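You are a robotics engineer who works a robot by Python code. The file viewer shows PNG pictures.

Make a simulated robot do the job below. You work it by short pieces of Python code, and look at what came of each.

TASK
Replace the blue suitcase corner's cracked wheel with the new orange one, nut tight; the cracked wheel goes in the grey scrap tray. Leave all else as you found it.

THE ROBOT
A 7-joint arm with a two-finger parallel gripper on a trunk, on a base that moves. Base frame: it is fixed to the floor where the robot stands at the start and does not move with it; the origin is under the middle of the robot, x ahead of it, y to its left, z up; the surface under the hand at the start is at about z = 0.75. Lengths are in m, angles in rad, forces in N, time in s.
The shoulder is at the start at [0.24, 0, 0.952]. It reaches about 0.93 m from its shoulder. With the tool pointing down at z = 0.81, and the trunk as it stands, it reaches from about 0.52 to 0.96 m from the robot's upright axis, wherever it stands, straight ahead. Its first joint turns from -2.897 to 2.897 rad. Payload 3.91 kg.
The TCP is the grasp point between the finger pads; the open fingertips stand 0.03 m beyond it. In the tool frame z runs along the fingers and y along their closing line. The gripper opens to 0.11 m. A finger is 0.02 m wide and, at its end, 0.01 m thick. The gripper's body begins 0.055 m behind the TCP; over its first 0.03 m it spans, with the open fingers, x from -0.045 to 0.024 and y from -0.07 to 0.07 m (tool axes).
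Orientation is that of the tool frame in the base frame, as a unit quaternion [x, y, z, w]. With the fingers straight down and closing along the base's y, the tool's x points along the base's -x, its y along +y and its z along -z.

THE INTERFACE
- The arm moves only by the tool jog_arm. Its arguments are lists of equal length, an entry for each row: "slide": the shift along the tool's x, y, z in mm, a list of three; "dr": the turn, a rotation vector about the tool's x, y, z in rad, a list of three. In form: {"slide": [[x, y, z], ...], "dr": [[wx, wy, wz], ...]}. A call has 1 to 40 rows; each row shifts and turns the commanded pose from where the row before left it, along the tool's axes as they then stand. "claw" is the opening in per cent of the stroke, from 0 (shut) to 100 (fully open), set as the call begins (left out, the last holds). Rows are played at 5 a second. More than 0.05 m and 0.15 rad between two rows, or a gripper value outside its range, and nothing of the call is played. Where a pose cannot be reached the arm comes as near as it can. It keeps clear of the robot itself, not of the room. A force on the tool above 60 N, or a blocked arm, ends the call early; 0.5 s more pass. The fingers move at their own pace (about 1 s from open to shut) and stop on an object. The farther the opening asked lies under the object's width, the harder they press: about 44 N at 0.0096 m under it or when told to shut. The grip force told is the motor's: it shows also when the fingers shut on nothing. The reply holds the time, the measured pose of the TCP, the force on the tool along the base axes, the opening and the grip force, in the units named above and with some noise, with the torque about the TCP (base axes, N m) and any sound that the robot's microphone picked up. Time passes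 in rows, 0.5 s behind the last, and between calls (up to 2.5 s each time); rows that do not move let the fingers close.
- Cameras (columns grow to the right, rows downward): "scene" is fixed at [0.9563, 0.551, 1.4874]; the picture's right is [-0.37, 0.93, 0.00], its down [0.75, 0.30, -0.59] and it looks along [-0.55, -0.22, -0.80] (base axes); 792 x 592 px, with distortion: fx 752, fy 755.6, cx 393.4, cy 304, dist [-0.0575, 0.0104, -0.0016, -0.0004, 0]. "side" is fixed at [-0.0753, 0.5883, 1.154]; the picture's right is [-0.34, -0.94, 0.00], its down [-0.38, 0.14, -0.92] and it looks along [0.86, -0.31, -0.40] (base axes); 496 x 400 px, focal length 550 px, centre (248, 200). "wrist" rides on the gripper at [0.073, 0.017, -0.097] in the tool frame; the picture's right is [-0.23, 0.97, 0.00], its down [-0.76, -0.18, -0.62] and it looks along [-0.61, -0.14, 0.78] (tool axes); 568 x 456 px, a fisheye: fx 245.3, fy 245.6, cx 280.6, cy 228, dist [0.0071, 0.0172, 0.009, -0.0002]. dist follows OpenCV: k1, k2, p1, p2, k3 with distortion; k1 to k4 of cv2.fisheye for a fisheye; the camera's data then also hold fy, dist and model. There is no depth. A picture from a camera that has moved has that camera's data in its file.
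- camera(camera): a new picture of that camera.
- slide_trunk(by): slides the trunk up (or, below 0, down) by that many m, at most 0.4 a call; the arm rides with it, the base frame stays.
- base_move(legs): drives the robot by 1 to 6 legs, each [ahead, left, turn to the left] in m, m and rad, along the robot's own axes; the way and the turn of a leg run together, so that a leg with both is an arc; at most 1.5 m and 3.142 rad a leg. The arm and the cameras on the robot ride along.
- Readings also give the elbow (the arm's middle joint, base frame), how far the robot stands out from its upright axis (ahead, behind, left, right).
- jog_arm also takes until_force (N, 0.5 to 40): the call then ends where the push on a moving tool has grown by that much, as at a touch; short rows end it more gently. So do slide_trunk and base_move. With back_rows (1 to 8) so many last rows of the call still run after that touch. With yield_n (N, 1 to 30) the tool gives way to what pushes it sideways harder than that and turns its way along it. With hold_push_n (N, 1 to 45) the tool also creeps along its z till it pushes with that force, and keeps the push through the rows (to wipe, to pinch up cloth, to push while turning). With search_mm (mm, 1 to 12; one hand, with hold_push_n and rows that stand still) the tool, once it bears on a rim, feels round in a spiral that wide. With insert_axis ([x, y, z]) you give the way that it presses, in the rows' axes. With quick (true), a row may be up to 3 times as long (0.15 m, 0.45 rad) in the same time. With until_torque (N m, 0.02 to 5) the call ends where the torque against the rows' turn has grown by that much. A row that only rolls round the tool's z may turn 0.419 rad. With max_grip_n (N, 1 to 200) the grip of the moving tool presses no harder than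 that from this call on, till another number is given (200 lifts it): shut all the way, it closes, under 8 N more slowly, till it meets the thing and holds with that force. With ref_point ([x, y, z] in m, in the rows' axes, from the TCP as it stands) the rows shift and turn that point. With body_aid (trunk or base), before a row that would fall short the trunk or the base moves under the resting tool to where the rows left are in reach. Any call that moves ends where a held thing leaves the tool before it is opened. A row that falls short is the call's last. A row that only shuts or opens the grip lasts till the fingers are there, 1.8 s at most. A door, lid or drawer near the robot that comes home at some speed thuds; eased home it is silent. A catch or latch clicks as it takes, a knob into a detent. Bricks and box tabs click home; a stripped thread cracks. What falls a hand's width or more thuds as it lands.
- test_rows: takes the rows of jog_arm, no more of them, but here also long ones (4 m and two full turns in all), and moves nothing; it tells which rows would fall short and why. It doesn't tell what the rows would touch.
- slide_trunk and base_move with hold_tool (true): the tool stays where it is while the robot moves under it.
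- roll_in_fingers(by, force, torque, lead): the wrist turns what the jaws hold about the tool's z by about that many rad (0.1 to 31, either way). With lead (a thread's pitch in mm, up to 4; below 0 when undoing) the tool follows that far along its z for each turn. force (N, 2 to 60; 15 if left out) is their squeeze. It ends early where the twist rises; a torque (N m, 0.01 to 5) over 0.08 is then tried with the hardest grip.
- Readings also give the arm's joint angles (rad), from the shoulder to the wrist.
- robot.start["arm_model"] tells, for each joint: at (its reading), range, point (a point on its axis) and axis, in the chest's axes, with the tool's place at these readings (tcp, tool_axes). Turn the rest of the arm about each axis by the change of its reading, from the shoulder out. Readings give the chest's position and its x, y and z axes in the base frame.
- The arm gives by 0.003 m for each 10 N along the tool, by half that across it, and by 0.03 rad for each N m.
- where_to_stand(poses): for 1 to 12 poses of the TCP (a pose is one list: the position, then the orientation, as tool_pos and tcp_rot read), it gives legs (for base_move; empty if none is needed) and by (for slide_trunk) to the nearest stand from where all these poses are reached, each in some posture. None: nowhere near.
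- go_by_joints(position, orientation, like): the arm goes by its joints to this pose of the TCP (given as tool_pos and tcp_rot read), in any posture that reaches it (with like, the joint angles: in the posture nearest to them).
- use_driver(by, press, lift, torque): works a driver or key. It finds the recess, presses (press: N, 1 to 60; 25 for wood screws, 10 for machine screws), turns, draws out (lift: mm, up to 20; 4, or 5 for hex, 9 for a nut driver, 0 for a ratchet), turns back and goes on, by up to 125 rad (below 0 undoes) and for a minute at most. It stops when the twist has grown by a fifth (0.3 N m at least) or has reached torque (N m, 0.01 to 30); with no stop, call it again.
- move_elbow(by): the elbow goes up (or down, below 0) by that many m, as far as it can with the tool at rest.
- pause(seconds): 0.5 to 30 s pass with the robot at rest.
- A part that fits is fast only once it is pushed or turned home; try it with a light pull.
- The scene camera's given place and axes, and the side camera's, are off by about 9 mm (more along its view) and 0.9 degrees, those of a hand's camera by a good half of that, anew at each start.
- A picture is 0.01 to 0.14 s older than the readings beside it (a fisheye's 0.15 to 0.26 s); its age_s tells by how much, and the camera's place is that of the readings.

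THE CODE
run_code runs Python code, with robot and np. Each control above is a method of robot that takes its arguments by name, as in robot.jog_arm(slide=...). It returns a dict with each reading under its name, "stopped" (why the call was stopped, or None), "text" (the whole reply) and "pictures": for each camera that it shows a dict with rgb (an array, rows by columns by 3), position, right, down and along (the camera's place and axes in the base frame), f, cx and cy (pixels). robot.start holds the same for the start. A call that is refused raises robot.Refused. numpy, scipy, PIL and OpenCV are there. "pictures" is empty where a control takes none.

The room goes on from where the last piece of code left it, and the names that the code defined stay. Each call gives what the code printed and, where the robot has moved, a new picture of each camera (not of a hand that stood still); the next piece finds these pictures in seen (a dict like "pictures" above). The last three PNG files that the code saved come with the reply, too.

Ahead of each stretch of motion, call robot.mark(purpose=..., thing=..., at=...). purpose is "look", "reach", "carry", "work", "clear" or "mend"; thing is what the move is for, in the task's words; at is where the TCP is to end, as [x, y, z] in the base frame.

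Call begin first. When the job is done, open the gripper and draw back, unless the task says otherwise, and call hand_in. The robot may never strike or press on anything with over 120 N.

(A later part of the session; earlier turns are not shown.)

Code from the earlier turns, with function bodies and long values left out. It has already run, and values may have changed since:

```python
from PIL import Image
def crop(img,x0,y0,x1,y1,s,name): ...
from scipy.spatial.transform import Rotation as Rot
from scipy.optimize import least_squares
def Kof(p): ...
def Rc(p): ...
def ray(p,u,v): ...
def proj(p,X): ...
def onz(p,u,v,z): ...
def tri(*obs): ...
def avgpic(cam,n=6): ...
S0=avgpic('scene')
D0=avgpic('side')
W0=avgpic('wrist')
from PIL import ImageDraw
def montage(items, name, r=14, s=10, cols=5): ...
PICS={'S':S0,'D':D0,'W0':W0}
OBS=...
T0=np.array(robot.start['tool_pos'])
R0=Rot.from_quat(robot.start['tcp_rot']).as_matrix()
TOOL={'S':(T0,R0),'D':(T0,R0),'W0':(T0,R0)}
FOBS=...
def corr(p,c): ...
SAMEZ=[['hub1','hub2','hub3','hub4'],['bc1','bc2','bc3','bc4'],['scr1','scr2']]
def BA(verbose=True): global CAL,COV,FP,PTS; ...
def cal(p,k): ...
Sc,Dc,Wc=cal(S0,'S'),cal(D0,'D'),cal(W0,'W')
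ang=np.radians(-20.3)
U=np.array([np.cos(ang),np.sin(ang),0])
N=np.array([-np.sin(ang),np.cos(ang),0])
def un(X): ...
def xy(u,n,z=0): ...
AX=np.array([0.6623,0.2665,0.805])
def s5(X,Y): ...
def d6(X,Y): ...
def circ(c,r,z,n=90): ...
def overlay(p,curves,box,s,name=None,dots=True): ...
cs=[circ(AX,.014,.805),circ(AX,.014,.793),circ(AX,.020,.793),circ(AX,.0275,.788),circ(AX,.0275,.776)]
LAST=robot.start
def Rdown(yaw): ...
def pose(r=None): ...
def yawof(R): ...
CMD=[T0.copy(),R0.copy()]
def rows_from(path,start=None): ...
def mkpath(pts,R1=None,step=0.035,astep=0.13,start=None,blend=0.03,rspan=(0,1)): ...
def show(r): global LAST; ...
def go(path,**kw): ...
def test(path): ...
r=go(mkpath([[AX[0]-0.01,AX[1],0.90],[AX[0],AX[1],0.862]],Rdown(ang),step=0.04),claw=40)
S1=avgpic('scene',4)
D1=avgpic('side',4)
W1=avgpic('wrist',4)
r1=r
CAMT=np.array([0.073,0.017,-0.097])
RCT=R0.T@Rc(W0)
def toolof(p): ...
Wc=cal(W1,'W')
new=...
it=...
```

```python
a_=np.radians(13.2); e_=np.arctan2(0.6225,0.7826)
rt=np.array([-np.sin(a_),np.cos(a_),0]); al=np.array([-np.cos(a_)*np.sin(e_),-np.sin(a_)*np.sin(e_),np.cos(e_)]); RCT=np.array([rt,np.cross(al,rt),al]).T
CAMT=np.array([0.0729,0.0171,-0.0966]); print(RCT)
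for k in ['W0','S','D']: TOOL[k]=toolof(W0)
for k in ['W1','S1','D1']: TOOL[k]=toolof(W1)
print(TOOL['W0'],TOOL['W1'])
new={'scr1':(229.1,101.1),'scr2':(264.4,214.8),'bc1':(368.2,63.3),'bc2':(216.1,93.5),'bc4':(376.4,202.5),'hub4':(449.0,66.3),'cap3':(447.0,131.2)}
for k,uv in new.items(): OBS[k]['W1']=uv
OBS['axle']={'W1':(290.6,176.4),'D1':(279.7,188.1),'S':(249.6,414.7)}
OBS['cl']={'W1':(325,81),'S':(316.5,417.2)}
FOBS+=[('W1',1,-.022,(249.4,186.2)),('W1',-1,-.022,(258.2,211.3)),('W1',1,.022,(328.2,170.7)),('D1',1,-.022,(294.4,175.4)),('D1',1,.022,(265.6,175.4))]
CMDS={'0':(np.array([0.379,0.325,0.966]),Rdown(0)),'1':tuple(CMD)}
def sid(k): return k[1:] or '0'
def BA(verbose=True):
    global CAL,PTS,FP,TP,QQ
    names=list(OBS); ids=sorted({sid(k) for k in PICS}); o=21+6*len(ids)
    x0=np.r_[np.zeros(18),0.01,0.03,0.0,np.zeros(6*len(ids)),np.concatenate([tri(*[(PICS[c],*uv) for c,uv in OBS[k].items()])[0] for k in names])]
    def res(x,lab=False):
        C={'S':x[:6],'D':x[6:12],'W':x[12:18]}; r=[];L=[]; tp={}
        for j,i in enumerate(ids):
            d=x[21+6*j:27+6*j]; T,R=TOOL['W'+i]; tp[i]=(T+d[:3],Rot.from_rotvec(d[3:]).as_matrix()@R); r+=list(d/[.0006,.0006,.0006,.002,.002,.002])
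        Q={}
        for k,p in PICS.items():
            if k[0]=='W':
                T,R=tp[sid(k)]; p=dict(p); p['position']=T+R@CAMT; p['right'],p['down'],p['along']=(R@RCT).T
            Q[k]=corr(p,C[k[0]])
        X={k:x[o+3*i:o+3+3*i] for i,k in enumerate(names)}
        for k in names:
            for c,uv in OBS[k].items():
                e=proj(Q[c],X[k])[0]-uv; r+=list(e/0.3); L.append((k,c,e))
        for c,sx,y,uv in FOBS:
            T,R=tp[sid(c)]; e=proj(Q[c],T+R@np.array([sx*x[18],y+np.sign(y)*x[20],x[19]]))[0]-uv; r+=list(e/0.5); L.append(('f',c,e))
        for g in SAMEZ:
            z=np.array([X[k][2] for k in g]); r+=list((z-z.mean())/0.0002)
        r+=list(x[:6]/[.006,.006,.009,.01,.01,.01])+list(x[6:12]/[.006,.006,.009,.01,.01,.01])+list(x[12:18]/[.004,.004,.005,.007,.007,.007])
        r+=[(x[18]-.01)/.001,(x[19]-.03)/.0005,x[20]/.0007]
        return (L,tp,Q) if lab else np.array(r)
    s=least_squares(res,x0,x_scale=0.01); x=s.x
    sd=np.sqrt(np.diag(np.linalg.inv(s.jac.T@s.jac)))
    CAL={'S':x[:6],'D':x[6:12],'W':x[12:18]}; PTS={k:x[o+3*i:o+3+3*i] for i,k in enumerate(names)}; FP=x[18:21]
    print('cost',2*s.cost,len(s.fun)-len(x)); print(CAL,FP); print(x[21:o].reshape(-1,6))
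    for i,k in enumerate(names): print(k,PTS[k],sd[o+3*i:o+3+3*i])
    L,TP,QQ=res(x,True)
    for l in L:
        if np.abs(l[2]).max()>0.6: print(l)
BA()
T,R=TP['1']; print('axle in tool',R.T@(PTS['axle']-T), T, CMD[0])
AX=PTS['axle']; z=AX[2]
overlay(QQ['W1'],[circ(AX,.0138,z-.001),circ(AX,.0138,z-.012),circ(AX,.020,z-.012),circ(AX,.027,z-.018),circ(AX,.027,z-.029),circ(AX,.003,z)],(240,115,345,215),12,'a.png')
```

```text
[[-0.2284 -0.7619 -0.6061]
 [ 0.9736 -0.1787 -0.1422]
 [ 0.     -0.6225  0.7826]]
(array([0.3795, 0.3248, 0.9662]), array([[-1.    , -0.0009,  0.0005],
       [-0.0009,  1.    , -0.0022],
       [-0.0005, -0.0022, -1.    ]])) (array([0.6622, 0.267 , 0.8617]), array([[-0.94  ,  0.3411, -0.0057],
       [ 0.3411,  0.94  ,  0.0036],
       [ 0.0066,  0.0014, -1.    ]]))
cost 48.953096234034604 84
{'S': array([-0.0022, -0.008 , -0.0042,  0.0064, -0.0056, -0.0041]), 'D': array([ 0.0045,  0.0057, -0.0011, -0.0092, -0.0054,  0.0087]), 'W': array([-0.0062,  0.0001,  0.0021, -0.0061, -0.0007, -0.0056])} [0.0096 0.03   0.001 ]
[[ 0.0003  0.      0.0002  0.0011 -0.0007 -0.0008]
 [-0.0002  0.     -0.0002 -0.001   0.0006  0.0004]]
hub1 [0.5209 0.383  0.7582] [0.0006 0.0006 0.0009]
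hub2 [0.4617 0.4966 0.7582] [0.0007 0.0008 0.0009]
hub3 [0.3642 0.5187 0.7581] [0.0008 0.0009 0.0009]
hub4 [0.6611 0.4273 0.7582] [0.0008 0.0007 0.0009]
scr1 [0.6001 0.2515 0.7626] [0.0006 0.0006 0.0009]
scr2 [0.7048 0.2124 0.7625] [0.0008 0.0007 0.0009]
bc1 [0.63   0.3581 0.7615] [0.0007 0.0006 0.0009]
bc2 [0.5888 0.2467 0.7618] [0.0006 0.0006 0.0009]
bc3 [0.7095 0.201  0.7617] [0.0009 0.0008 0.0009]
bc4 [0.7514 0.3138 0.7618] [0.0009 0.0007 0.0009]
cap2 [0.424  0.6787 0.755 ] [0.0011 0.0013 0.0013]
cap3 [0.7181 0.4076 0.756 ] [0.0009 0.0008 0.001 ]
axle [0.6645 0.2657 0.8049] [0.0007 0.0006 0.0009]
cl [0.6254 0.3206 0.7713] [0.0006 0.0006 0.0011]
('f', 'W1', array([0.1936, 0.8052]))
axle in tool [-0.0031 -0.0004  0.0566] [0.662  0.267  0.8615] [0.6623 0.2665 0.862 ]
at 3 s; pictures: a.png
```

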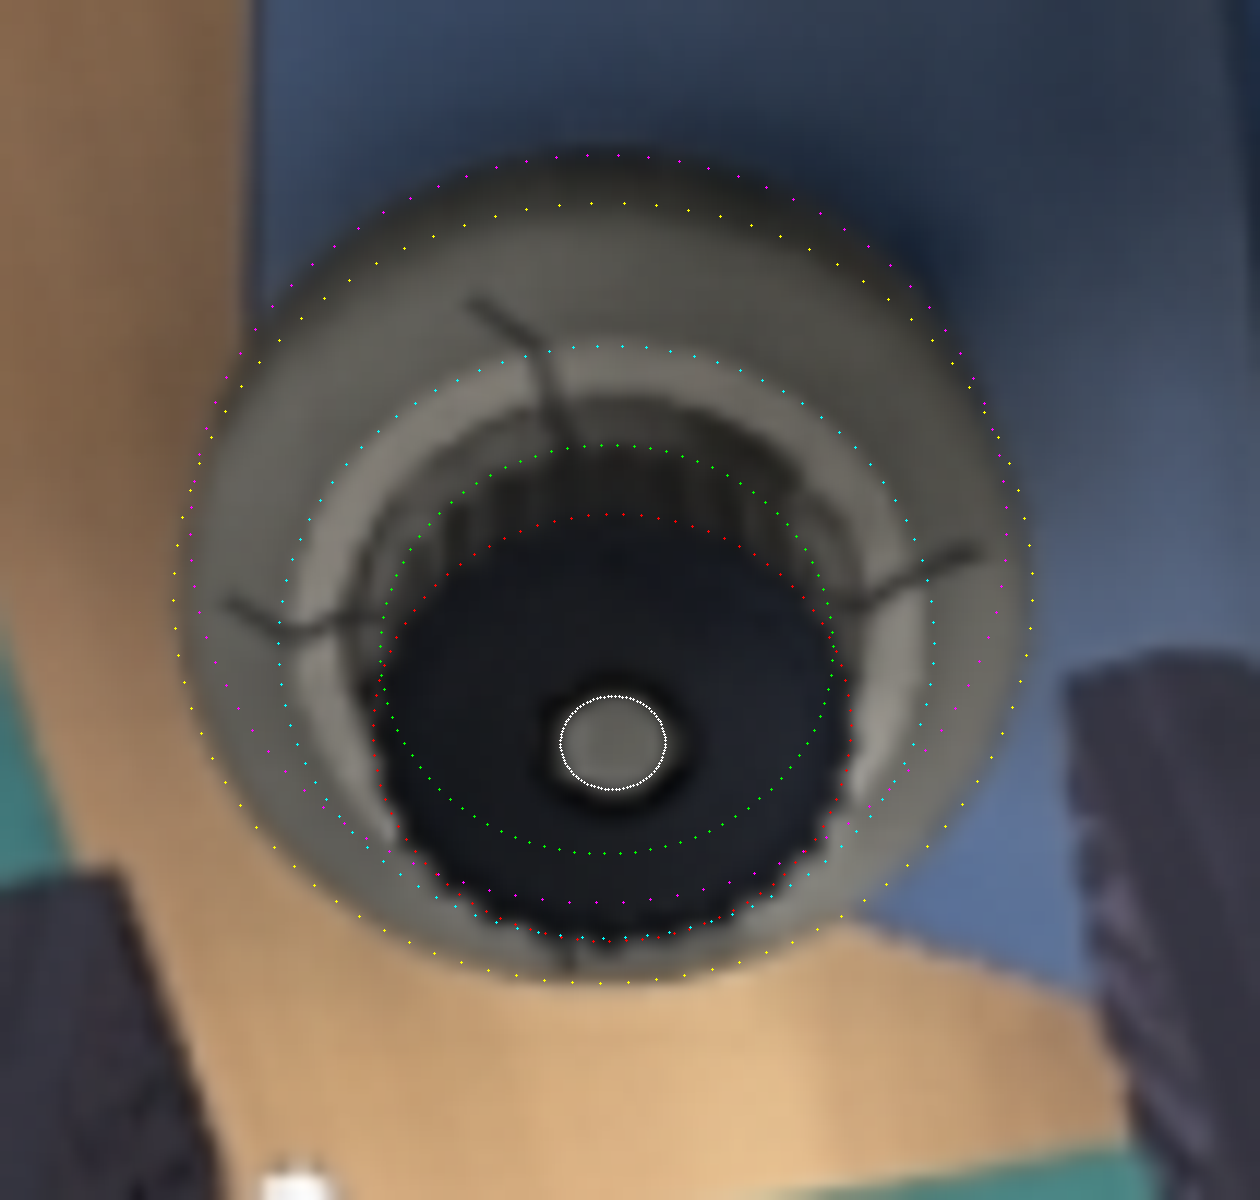

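```python
CMD[:]=[np.array([0.6619,0.2667,0.8615]),Rot.from_matrix([TP['1'][1],pose(r1)[1],CMD[1]]).mean().as_matrix()]
robot.mark(purpose='reach',thing='nut',at=[AX[0],AX[1],0.825])
r2=go(mkpath([[AX[0],AX[1],0.845],[AX[0],AX[1],0.825]],Rdown(ang),step=0.012))
def snap(i,n=3):
    for c,k in [('scene','S'),('side','D'),('wrist','W')]: globals()[f'{k}{i}']=avgpic(c,n)
    w=globals()[f'W{i}']; T,R=toolof(w); print('tool by cam',T,np.degrees(yawof(R)).round(2),R[:,2],'cmd',CMD[0]); return cal(w,'W')
Wc=snap(2); z=AX[2]
overlay(Wc,[circ(AX,.0138,z-.001),circ(AX,.0138,z-.012),circ(AX,.020,z-.012),circ(AX,.027,z-.018),circ(AX,.027,z-.029),circ(AX,.003,z)],(225,120,365,260),9,'a.png')
crop(D2['rgb'],235,150,325,240,10,'b.png')
```

```text
clock: 4.0
tool_pos: [0.6652, 0.266, 0.8243]
tcp_rot: [0.179, 0.984, -0.003, -0.001]
ft_force: [-0.3, 0.6, 0.0]
wrist_torque: [0.0, 0.0, 0.0]
finger_gap: 0.044
finger_force: 0.0
joint angles: [0.337, 1.688, -1.468, 1.78, -1.433, 1.651, -1.33]
elbow: [0.5889, -0.0871, 0.9969]
joints allow a turn about the tool's z of: [4.363, -1.571]
trunk travel left (down, up): [-0.467, 0.215]
robot x, y, heading: [0.0003, -0.0015, 0.002]
stands out: [0.712, 0.34, 0.34, 0.34]
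chest position: [0.1396, 0.0002, 0.9523]
chest axes: [[1.0, 0.0, 0.0], [0.0, 1.0, 0.0], [0.0, 0.0, 1.0]]
stopped: None
yaw deg -20.62 z axis [-0.003  -0.0055 -1.    ]
tool by cam [0.6652 0.2667 0.8259] -20.37 [-0.0014 -0.0054 -1.    ] cmd [0.6645 0.2657 0.825 ]
at 4 s; pictures: scene, wrist, side, a.png, b.png
```

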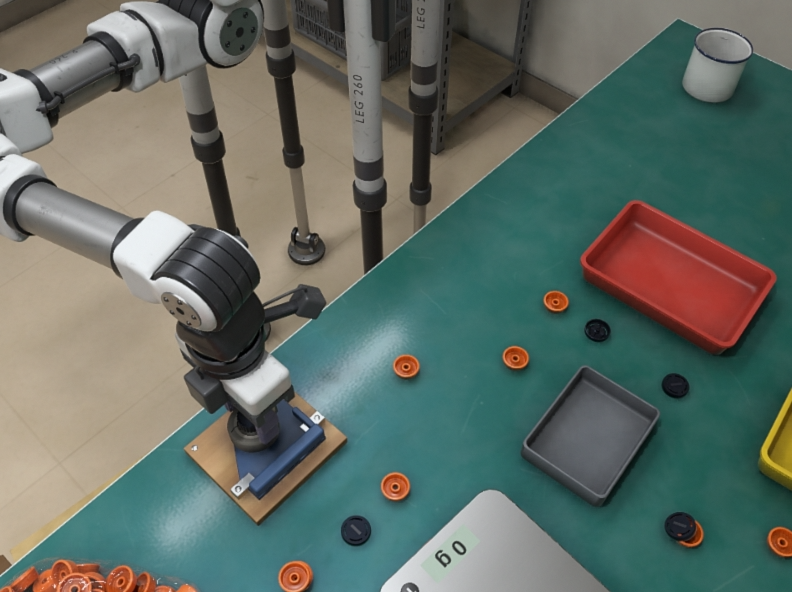

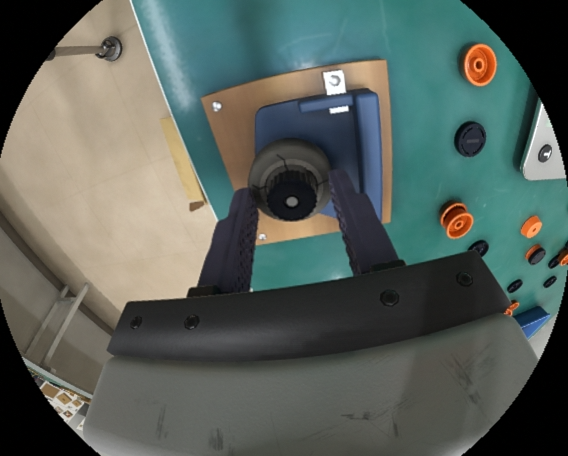

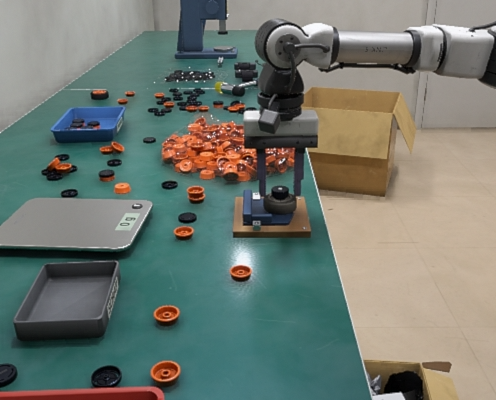

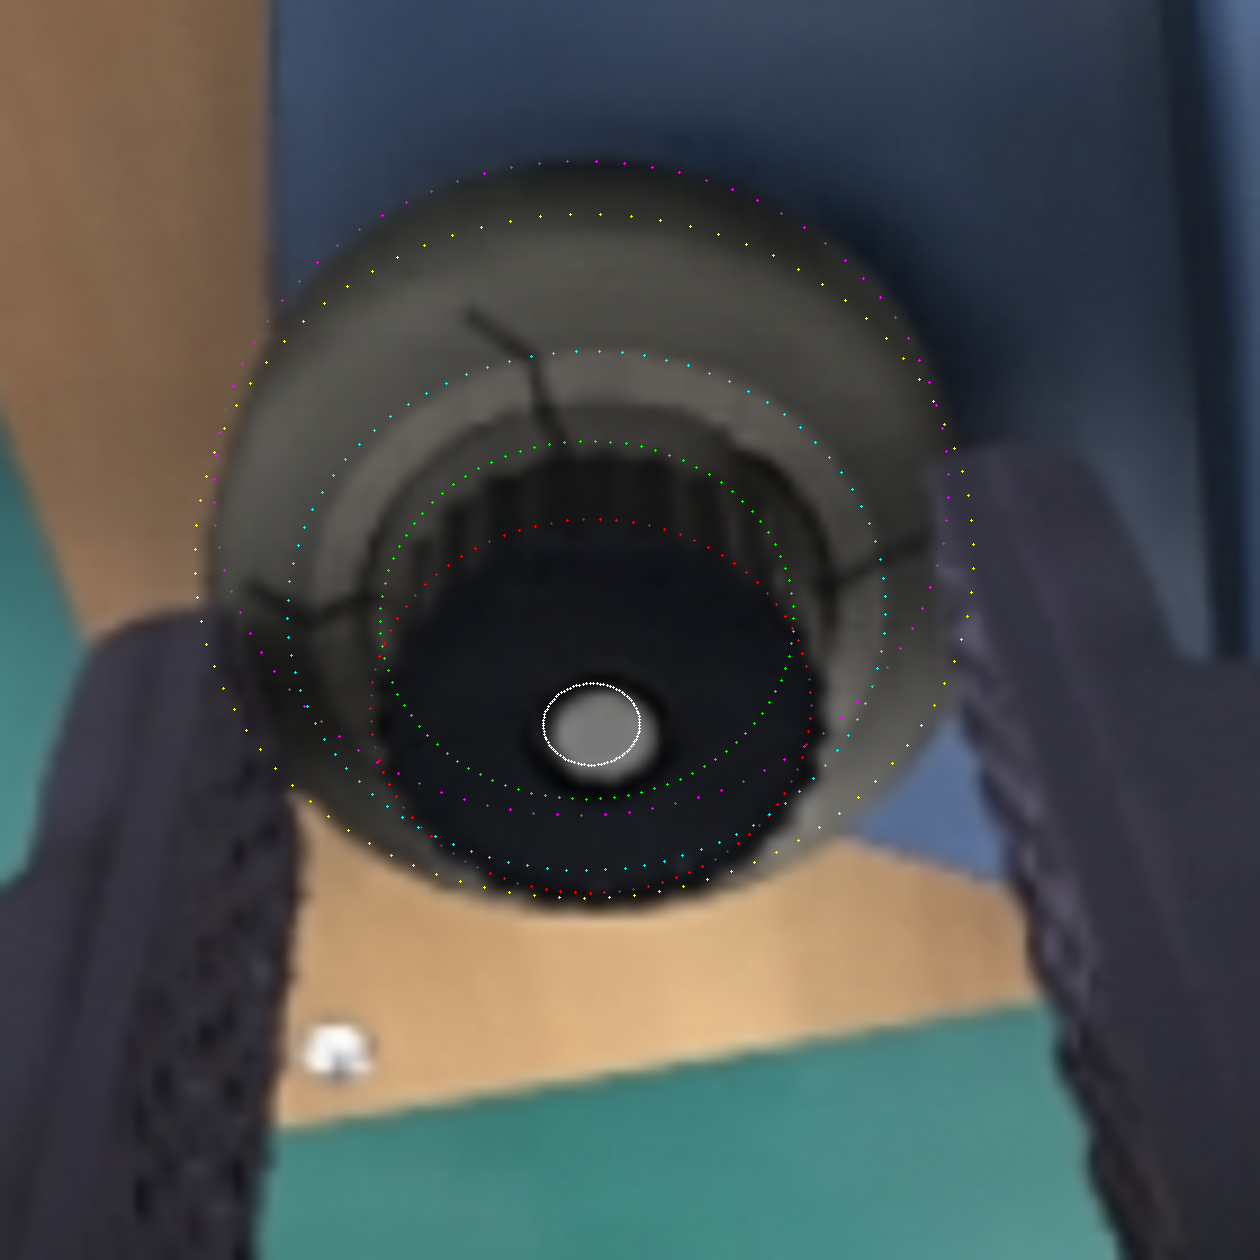

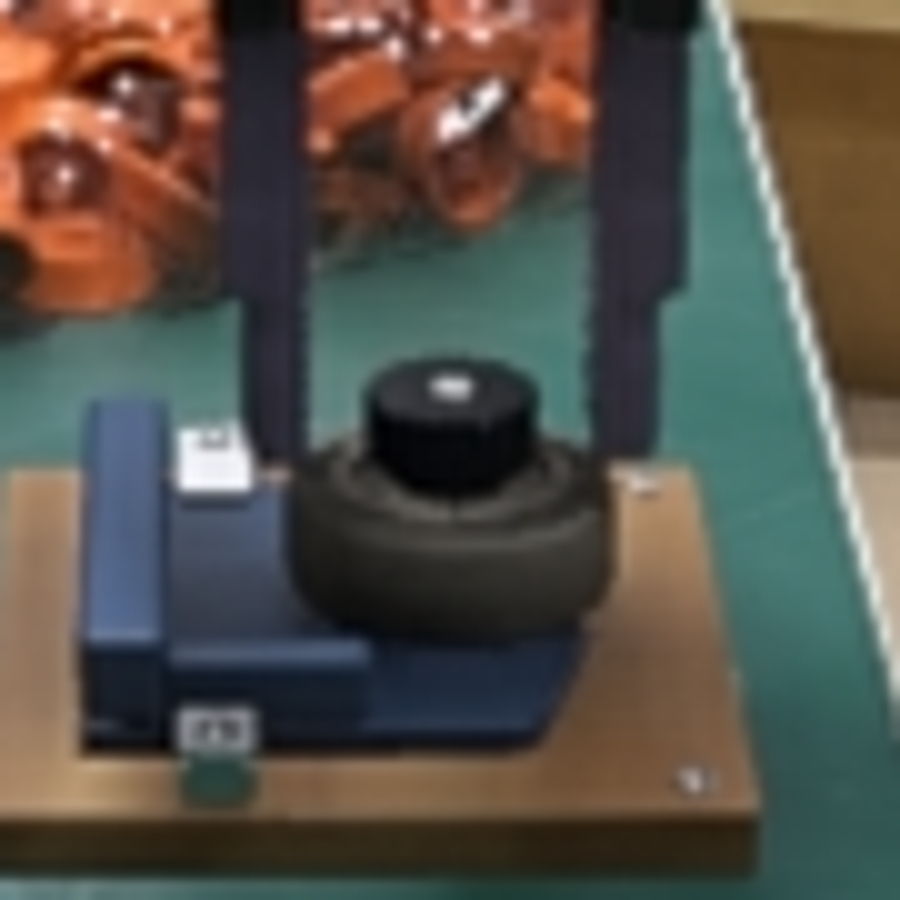

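```python
def toolcam(p):
    q=dict(p); q['position']=CAMT; q['right'],q['down'],q['along']=RCT.T; return cal(q,'W')
print('axle in tool',onz(toolcam(W2),291.5,201.4,0.020))
robot.mark(purpose='work',thing='nut',at=[AX[0],AX[1],0.828])
r3=robot.roll_in_fingers(by=-9.4,force=30,torque=1.0,lead=-1.25); show(r3)
Wc=snap(3)
overlay(Wc,[circ(AX,.0138,z-.001),circ(AX,.0138,z-.012),circ(AX,.020,z-.012),circ(AX,.027,z-.018),circ(AX,.027,z-.029),circ(AX,.003,z)],(225,120,365,260),9,'a.png')
crop(D3['rgb'],235,150,325,240,10,'b.png')
```

```text
axle in tool [-0.0001 -0.0004  0.02  ]
clock: 29.6
tool_pos: [0.6645, 0.2649, 0.8281]
tcp_rot: [0.192, 0.981, 0.003, 0.005]
ft_force: [-0.1, 1.1, -0.3]
mean force: [-0.08, 0.41, -2.07]
wrist_torque: [-0.01, -0.02, 0.04]
finger_gap: 0.0422
finger_force: 0.1
joint angles: [0.351, 1.751, -1.508, 1.792, -1.393, 1.587, -1.304]
elbow: [0.5839, -0.0881, 1.0197]
trunk travel left (down, up): [-0.467, 0.215]
robot x, y, heading: [0.0003, -0.0015, 0.002]
stands out: [0.712, 0.34, 0.34, 0.34]
chest position: [0.1396, 0.0002, 0.9523]
chest axes: [[1.0, 0.0, 0.0], [0.0, 1.0, 0.0], [0.0, 0.0, 1.0]]
fingers rolled: -9.407
strokes: 4
stopped: None
yaw deg -22.15 z axis [ 0.011   0.004  -0.9999]
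tool by cam [0.6633 0.2657 0.8283] -22.11 [ 0.0112  0.0042 -0.9999] cmd [0.6645 0.2657 0.825 ]
at 30 s; pictures: scene, wrist, side, a.png, b.png
```

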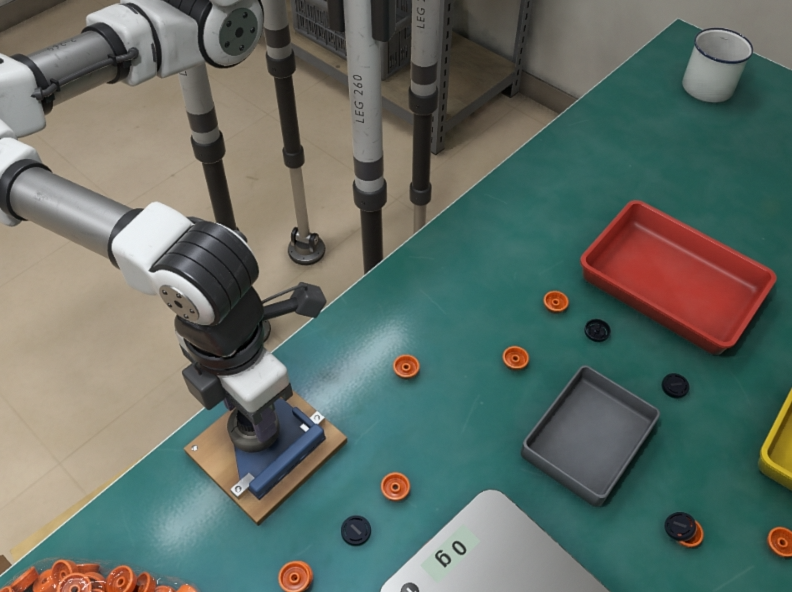

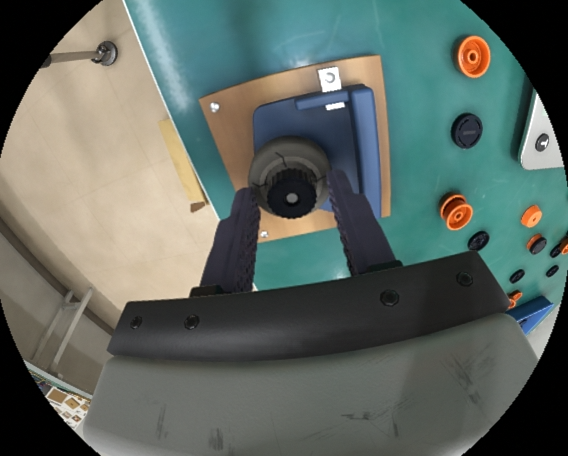

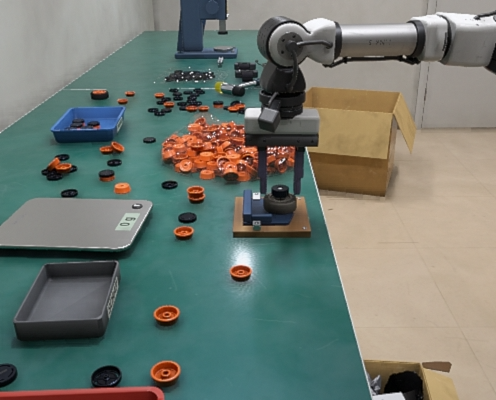

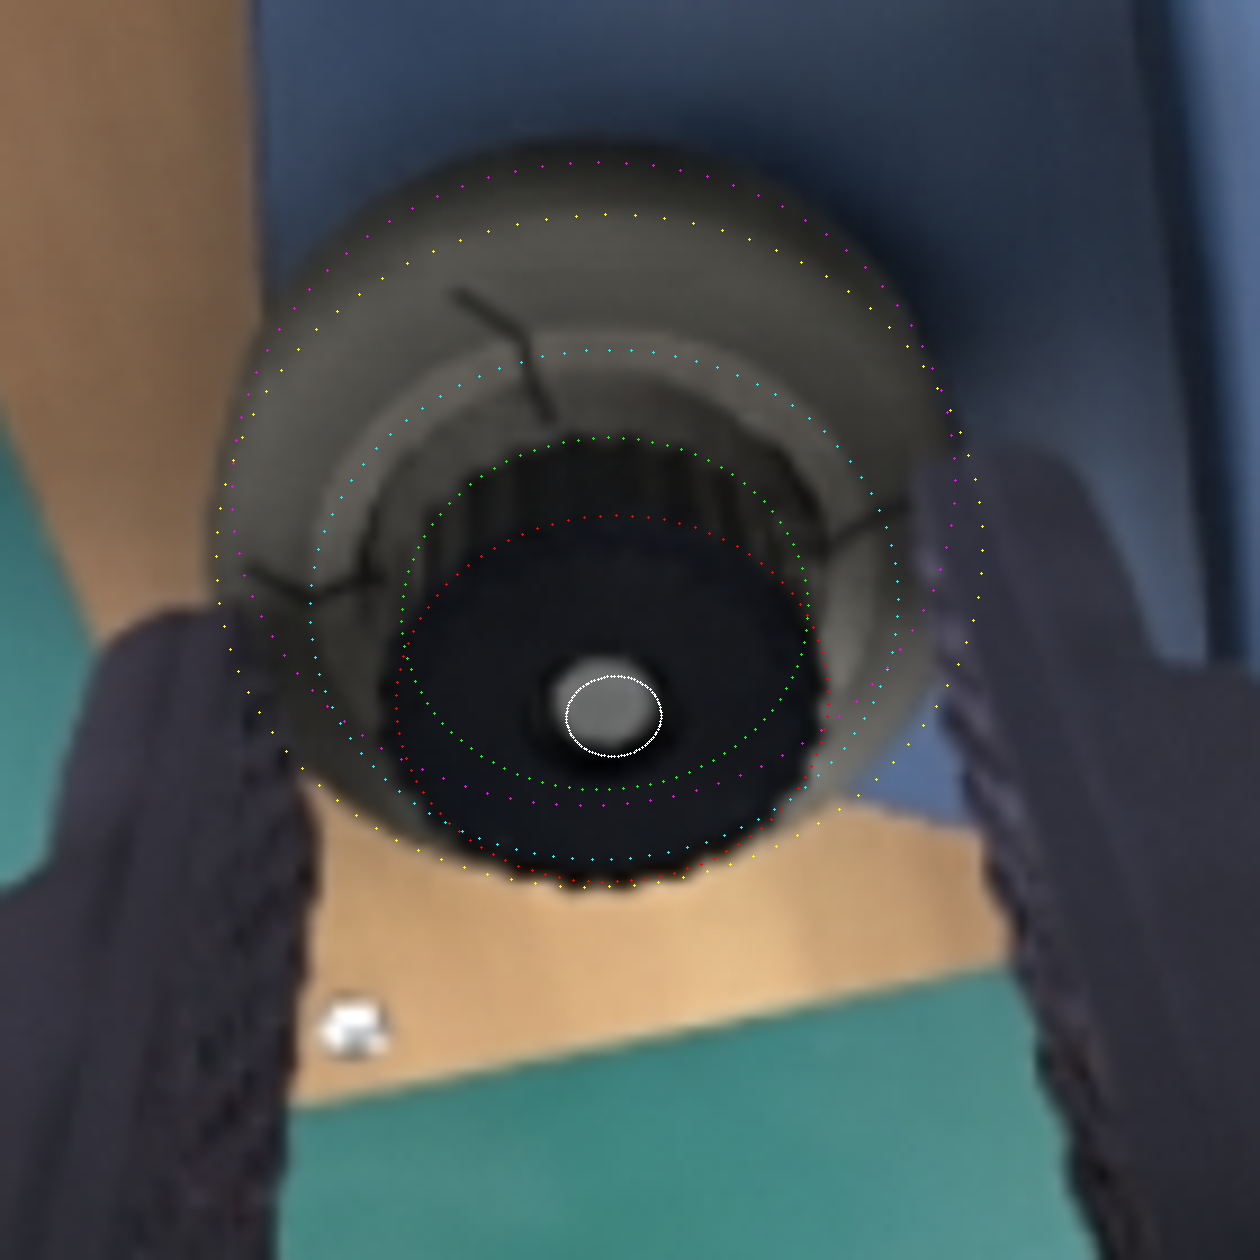

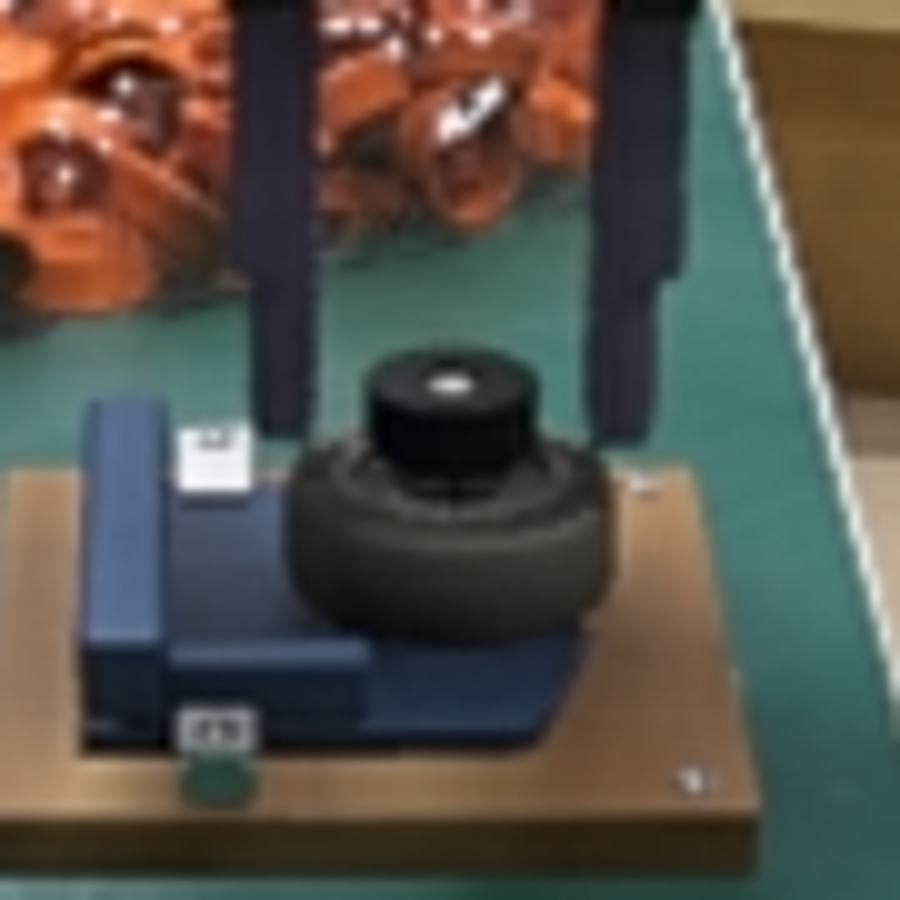

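```python
from scipy.ndimage import map_coordinates
def shift(A,B,box,init=(0,0)):
    x0,y0,x1,y1=box; a=A['rgb'].astype(float).mean(2); b=B['rgb'].astype(float).mean(2)
    yy,xx=np.mgrid[y0:y1,x0:x1]; t=a[y0:y1,x0:x1].ravel()
    f=lambda p:(map_coordinates(b,[yy.ravel()+p[1],xx.ravel()+p[0]],order=3)*p[2]+p[3]-t)
    s=least_squares(f,[init[0]+.01,init[1]+.01,1,0],diff_step=None); return s.x[:2],np.std(s.fun)
Dc=cal(D0,'D');Sc=cal(S0,'S')
k_=(proj(Dc,AX+[0,0,.001])-proj(Dc,AX))[0,1]; print(k_)
print('nut',shift(D2,D3,(272,182,288,187),(0,-1)),'hand',shift(D2,D3,(248,110,315,147),(0,-1.5)),'fixed',shift(D2,D3,(228,215,315,240)))
print((proj(Dc,AX+[0,0,.101])-proj(Dc,AX+[0,0,.1]))[0,1])
```

```text
-0.5758864299788229
nut (array([-0.1675, -1.0143]), np.float64(2.963076278616937)) hand (array([ 0.5382, -1.8377]), np.float64(12.539740232117664)) fixed (array([ 0.004 , -0.0059]), np.float64(1.349285507746917))
-0.6338176787717202
at 30 s; pictures: none, as the robot has not moved
```

```python
robot.mark(purpose='work',thing='nut',at=[AX[0],AX[1],0.833])
r4=robot.roll_in_fingers(by=-22,force=20,torque=1.0,lead=-1.25); show(r4)
Wc=snap(4)
overlay(Wc,[circ(AX,.0138,z-.001),circ(AX,.0138,z-.012),circ(AX,.020,z-.012),circ(AX,.027,z-.018),circ(AX,.027,z-.029),circ(AX,.003,z)],(225,120,365,260),9,'a.png')
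crop(D4['rgb'],235,150,325,240,10,'b.png')
print('nut',shift(D2,D4,(272,182,288,186),(0,-3.5)),'hand',shift(D2,D4,(248,110,315,147),(0,-4.5)))
```

```text
clock: 82.9
tool_pos: [0.6637, 0.2651, 0.8328]
tcp_rot: [0.182, 0.983, 0.005, 0.004]
ft_force: [-0.3, 0.4, -0.7]
mean force: [-0.03, -0.17, -2.06]
wrist_torque: [0.03, 0.04, 0.0]
finger_gap: 0.0394
finger_force: 0.1
joint angles: [0.356, 1.778, -1.515, 1.792, -1.365, 1.566, -1.333]
elbow: [0.5811, -0.0894, 1.0314]
trunk travel left (down, up): [-0.467, 0.215]
robot x, y, heading: [0.0003, -0.0015, 0.002]
stands out: [0.711, 0.34, 0.34, 0.34]
chest position: [0.1396, 0.0002, 0.9523]
chest axes: [[1.0, 0.0, 0.0], [0.0, 1.0, 0.0], [0.0, 0.0, 1.0]]
fingers rolled: -21.991
strokes: 8
stopped: None
yaw deg -20.98 z axis [ 0.0097  0.0084 -0.9999]
tool by cam [0.664  0.2654 0.8333] -20.88 [ 0.0135  0.0126 -0.9998] cmd [0.6645 0.2657 0.825 ]
nut (array([ 0.4849, -3.3917]), np.float64(3.4478028268967353)) hand (array([ 2.0263, -5.7868]), np.float64(9.071643286166534))
at 83 s; pictures: scene, wrist, side, a.png, b.png
```

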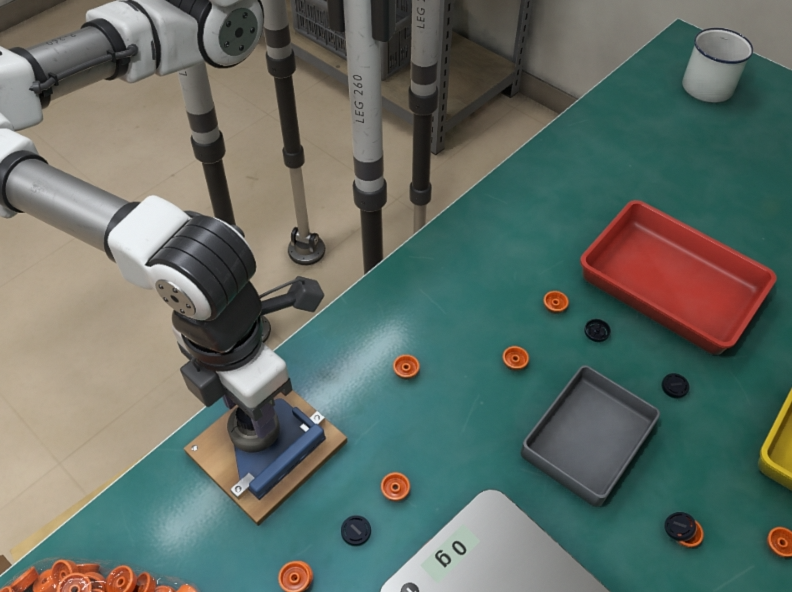

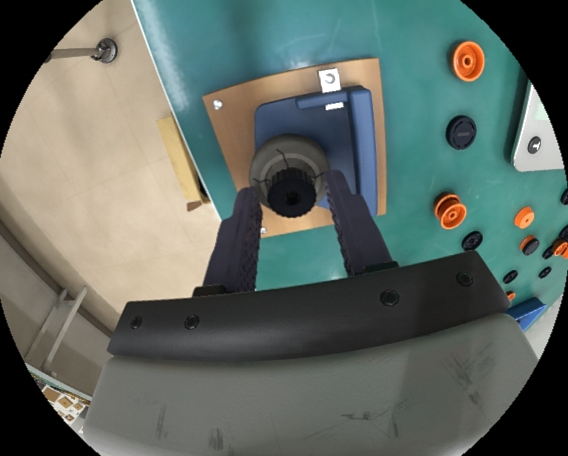

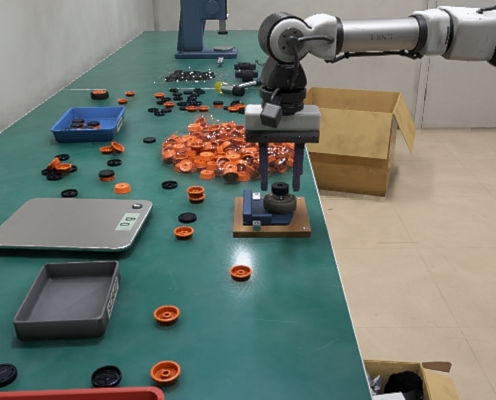

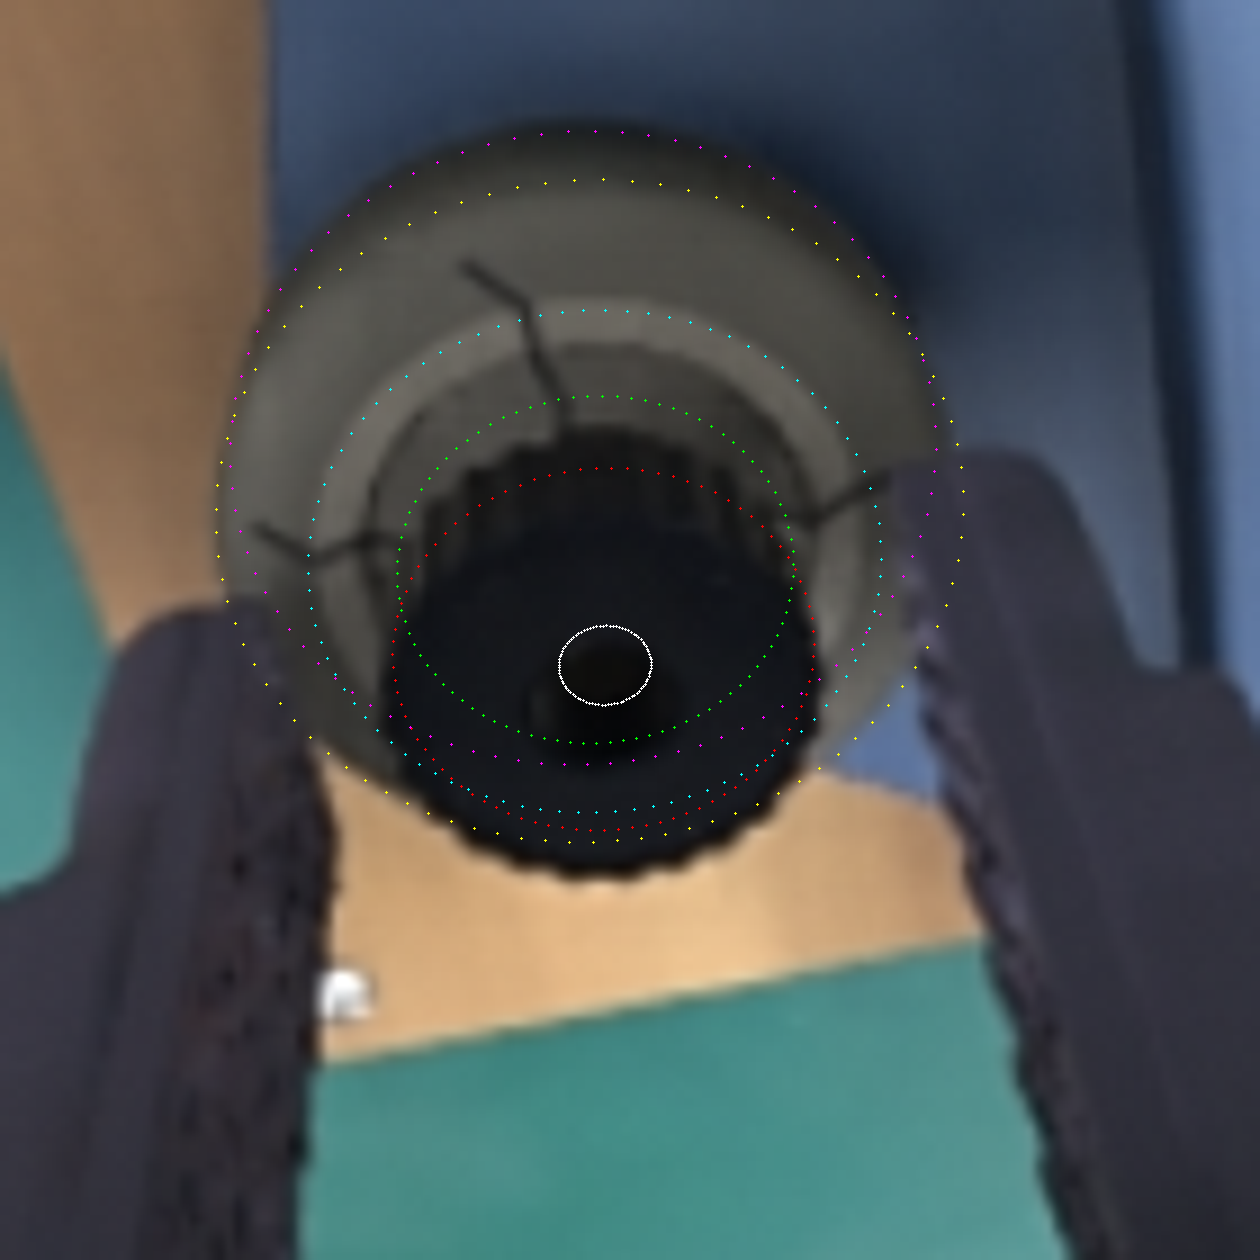

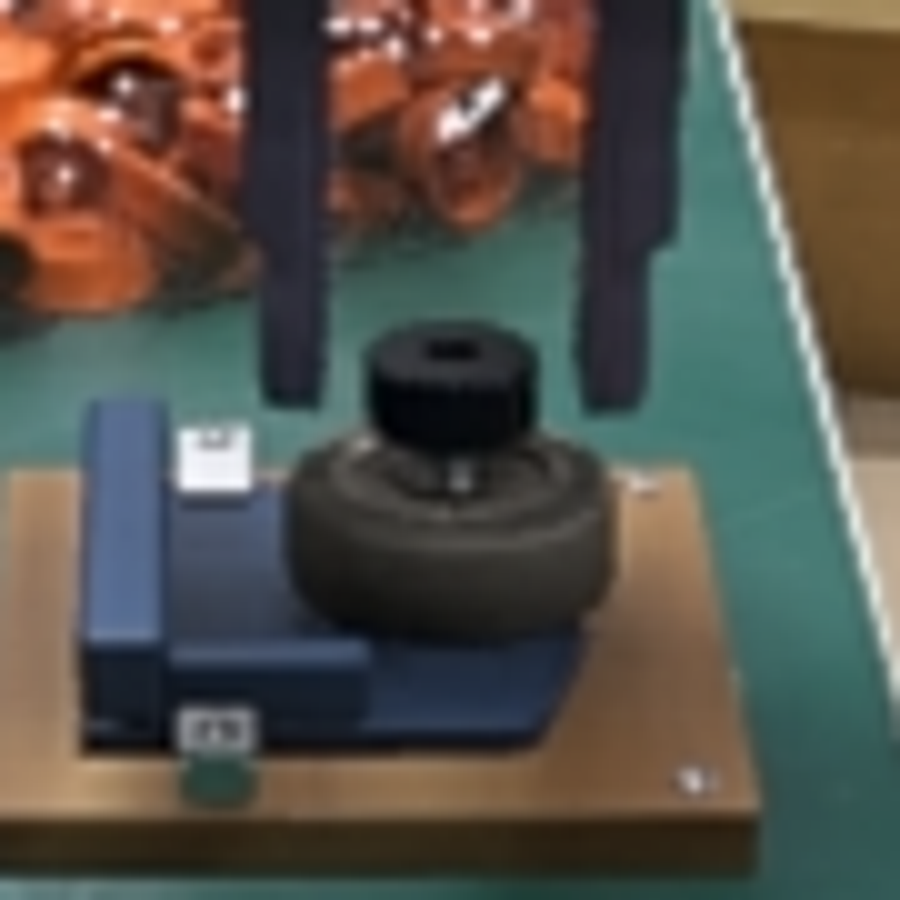

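```python
def resync(r,w):
    a=pose(r);b=toolof(w); CMD[:]=[(a[0]+b[0])/2,Rot.from_matrix([a[1],b[1]]).mean().as_matrix()]
resync(r4,W4)
robot.mark(purpose='work',thing='nut',at=[AX[0],AX[1],0.838])
go(mkpath([[AX[0],AX[1],0.8305]],Rdown(ang)))
r5=robot.roll_in_fingers(by=-31,force=20,torque=1.0,lead=-1.25); show(r5)
Wc=snap(5)
overlay(Wc,[circ(AX,.020,z-.012),circ(AX,.003,z)],(225,120,365,260),9,'a.png')
crop(D5['rgb'],235,150,325,240,10,'b.png')
```

```text
clock: 83.5
tool_pos: [0.6649, 0.2643, 0.8297]
tcp_rot: [0.174, 0.985, -0.001, 0.002]
ft_force: [-0.4, -0.5, 0.2]
wrist_torque: [0.05, -0.01, 0.01]
finger_gap: 0.0394
finger_force: 0.1
joint angles: [0.347, 1.777, -1.524, 1.782, -1.363, 1.576, -1.347]
elbow: [0.5818, -0.0863, 1.0298]
joints allow a turn about the tool's z of: [4.363, -1.571]
trunk travel left (down, up): [-0.467, 0.215]
robot x, y, heading: [0.0003, -0.0015, 0.002]
stands out: [0.712, 0.34, 0.34, 0.34]
chest position: [0.1396, 0.0002, 0.9523]
chest axes: [[1.0, 0.0, 0.0], [0.0, 1.0, -0.0001], [0.0, 0.0001, 1.0]]
stopped: None
yaw deg -20.04 z axis [ 0.0036 -0.0027 -1.    ]
clock: 96.0
tool_pos: [0.6631, 0.2651, 0.8361]
tcp_rot: [-0.422, 0.906, 0.003, -0.002]
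ft_force: [0.4, -0.8, 0.2]
wrist_torque: [0.04, 0.0, 0.04]
finger_gap: 0.0253
finger_force: 17.3
joint angles: [0.346, 1.71, -1.456, 1.778, -1.403, 1.649, -2.566]
elbow: [0.5866, -0.0876, 1.007]
trunk travel left (down, up): [-0.467, 0.215]
robot x, y, heading: [0.0003, -0.0015, 0.002]
stands out: [0.723, 0.34, 0.34, 0.34]
chest position: [0.1396, 0.0002, 0.9523]
chest axes: [[1.0, 0.0, 0.0], [0.0, 1.0, 0.0], [0.0, 0.0, 1.0]]
fingers rolled: -4.363
strokes: 2
stopped: it has come off its thread and is still held
stopped: it has come off its thread and is still held
yaw deg 49.95 z axis [-0.0062  0.0038 -1.    ]
tool by cam [0.665  0.2654 0.8373] 49.98 [-0.0046  0.0037 -1.    ] cmd [0.6645 0.2657 0.8305]
at 96 s; pictures: scene, wrist, side, a.png, b.png
```

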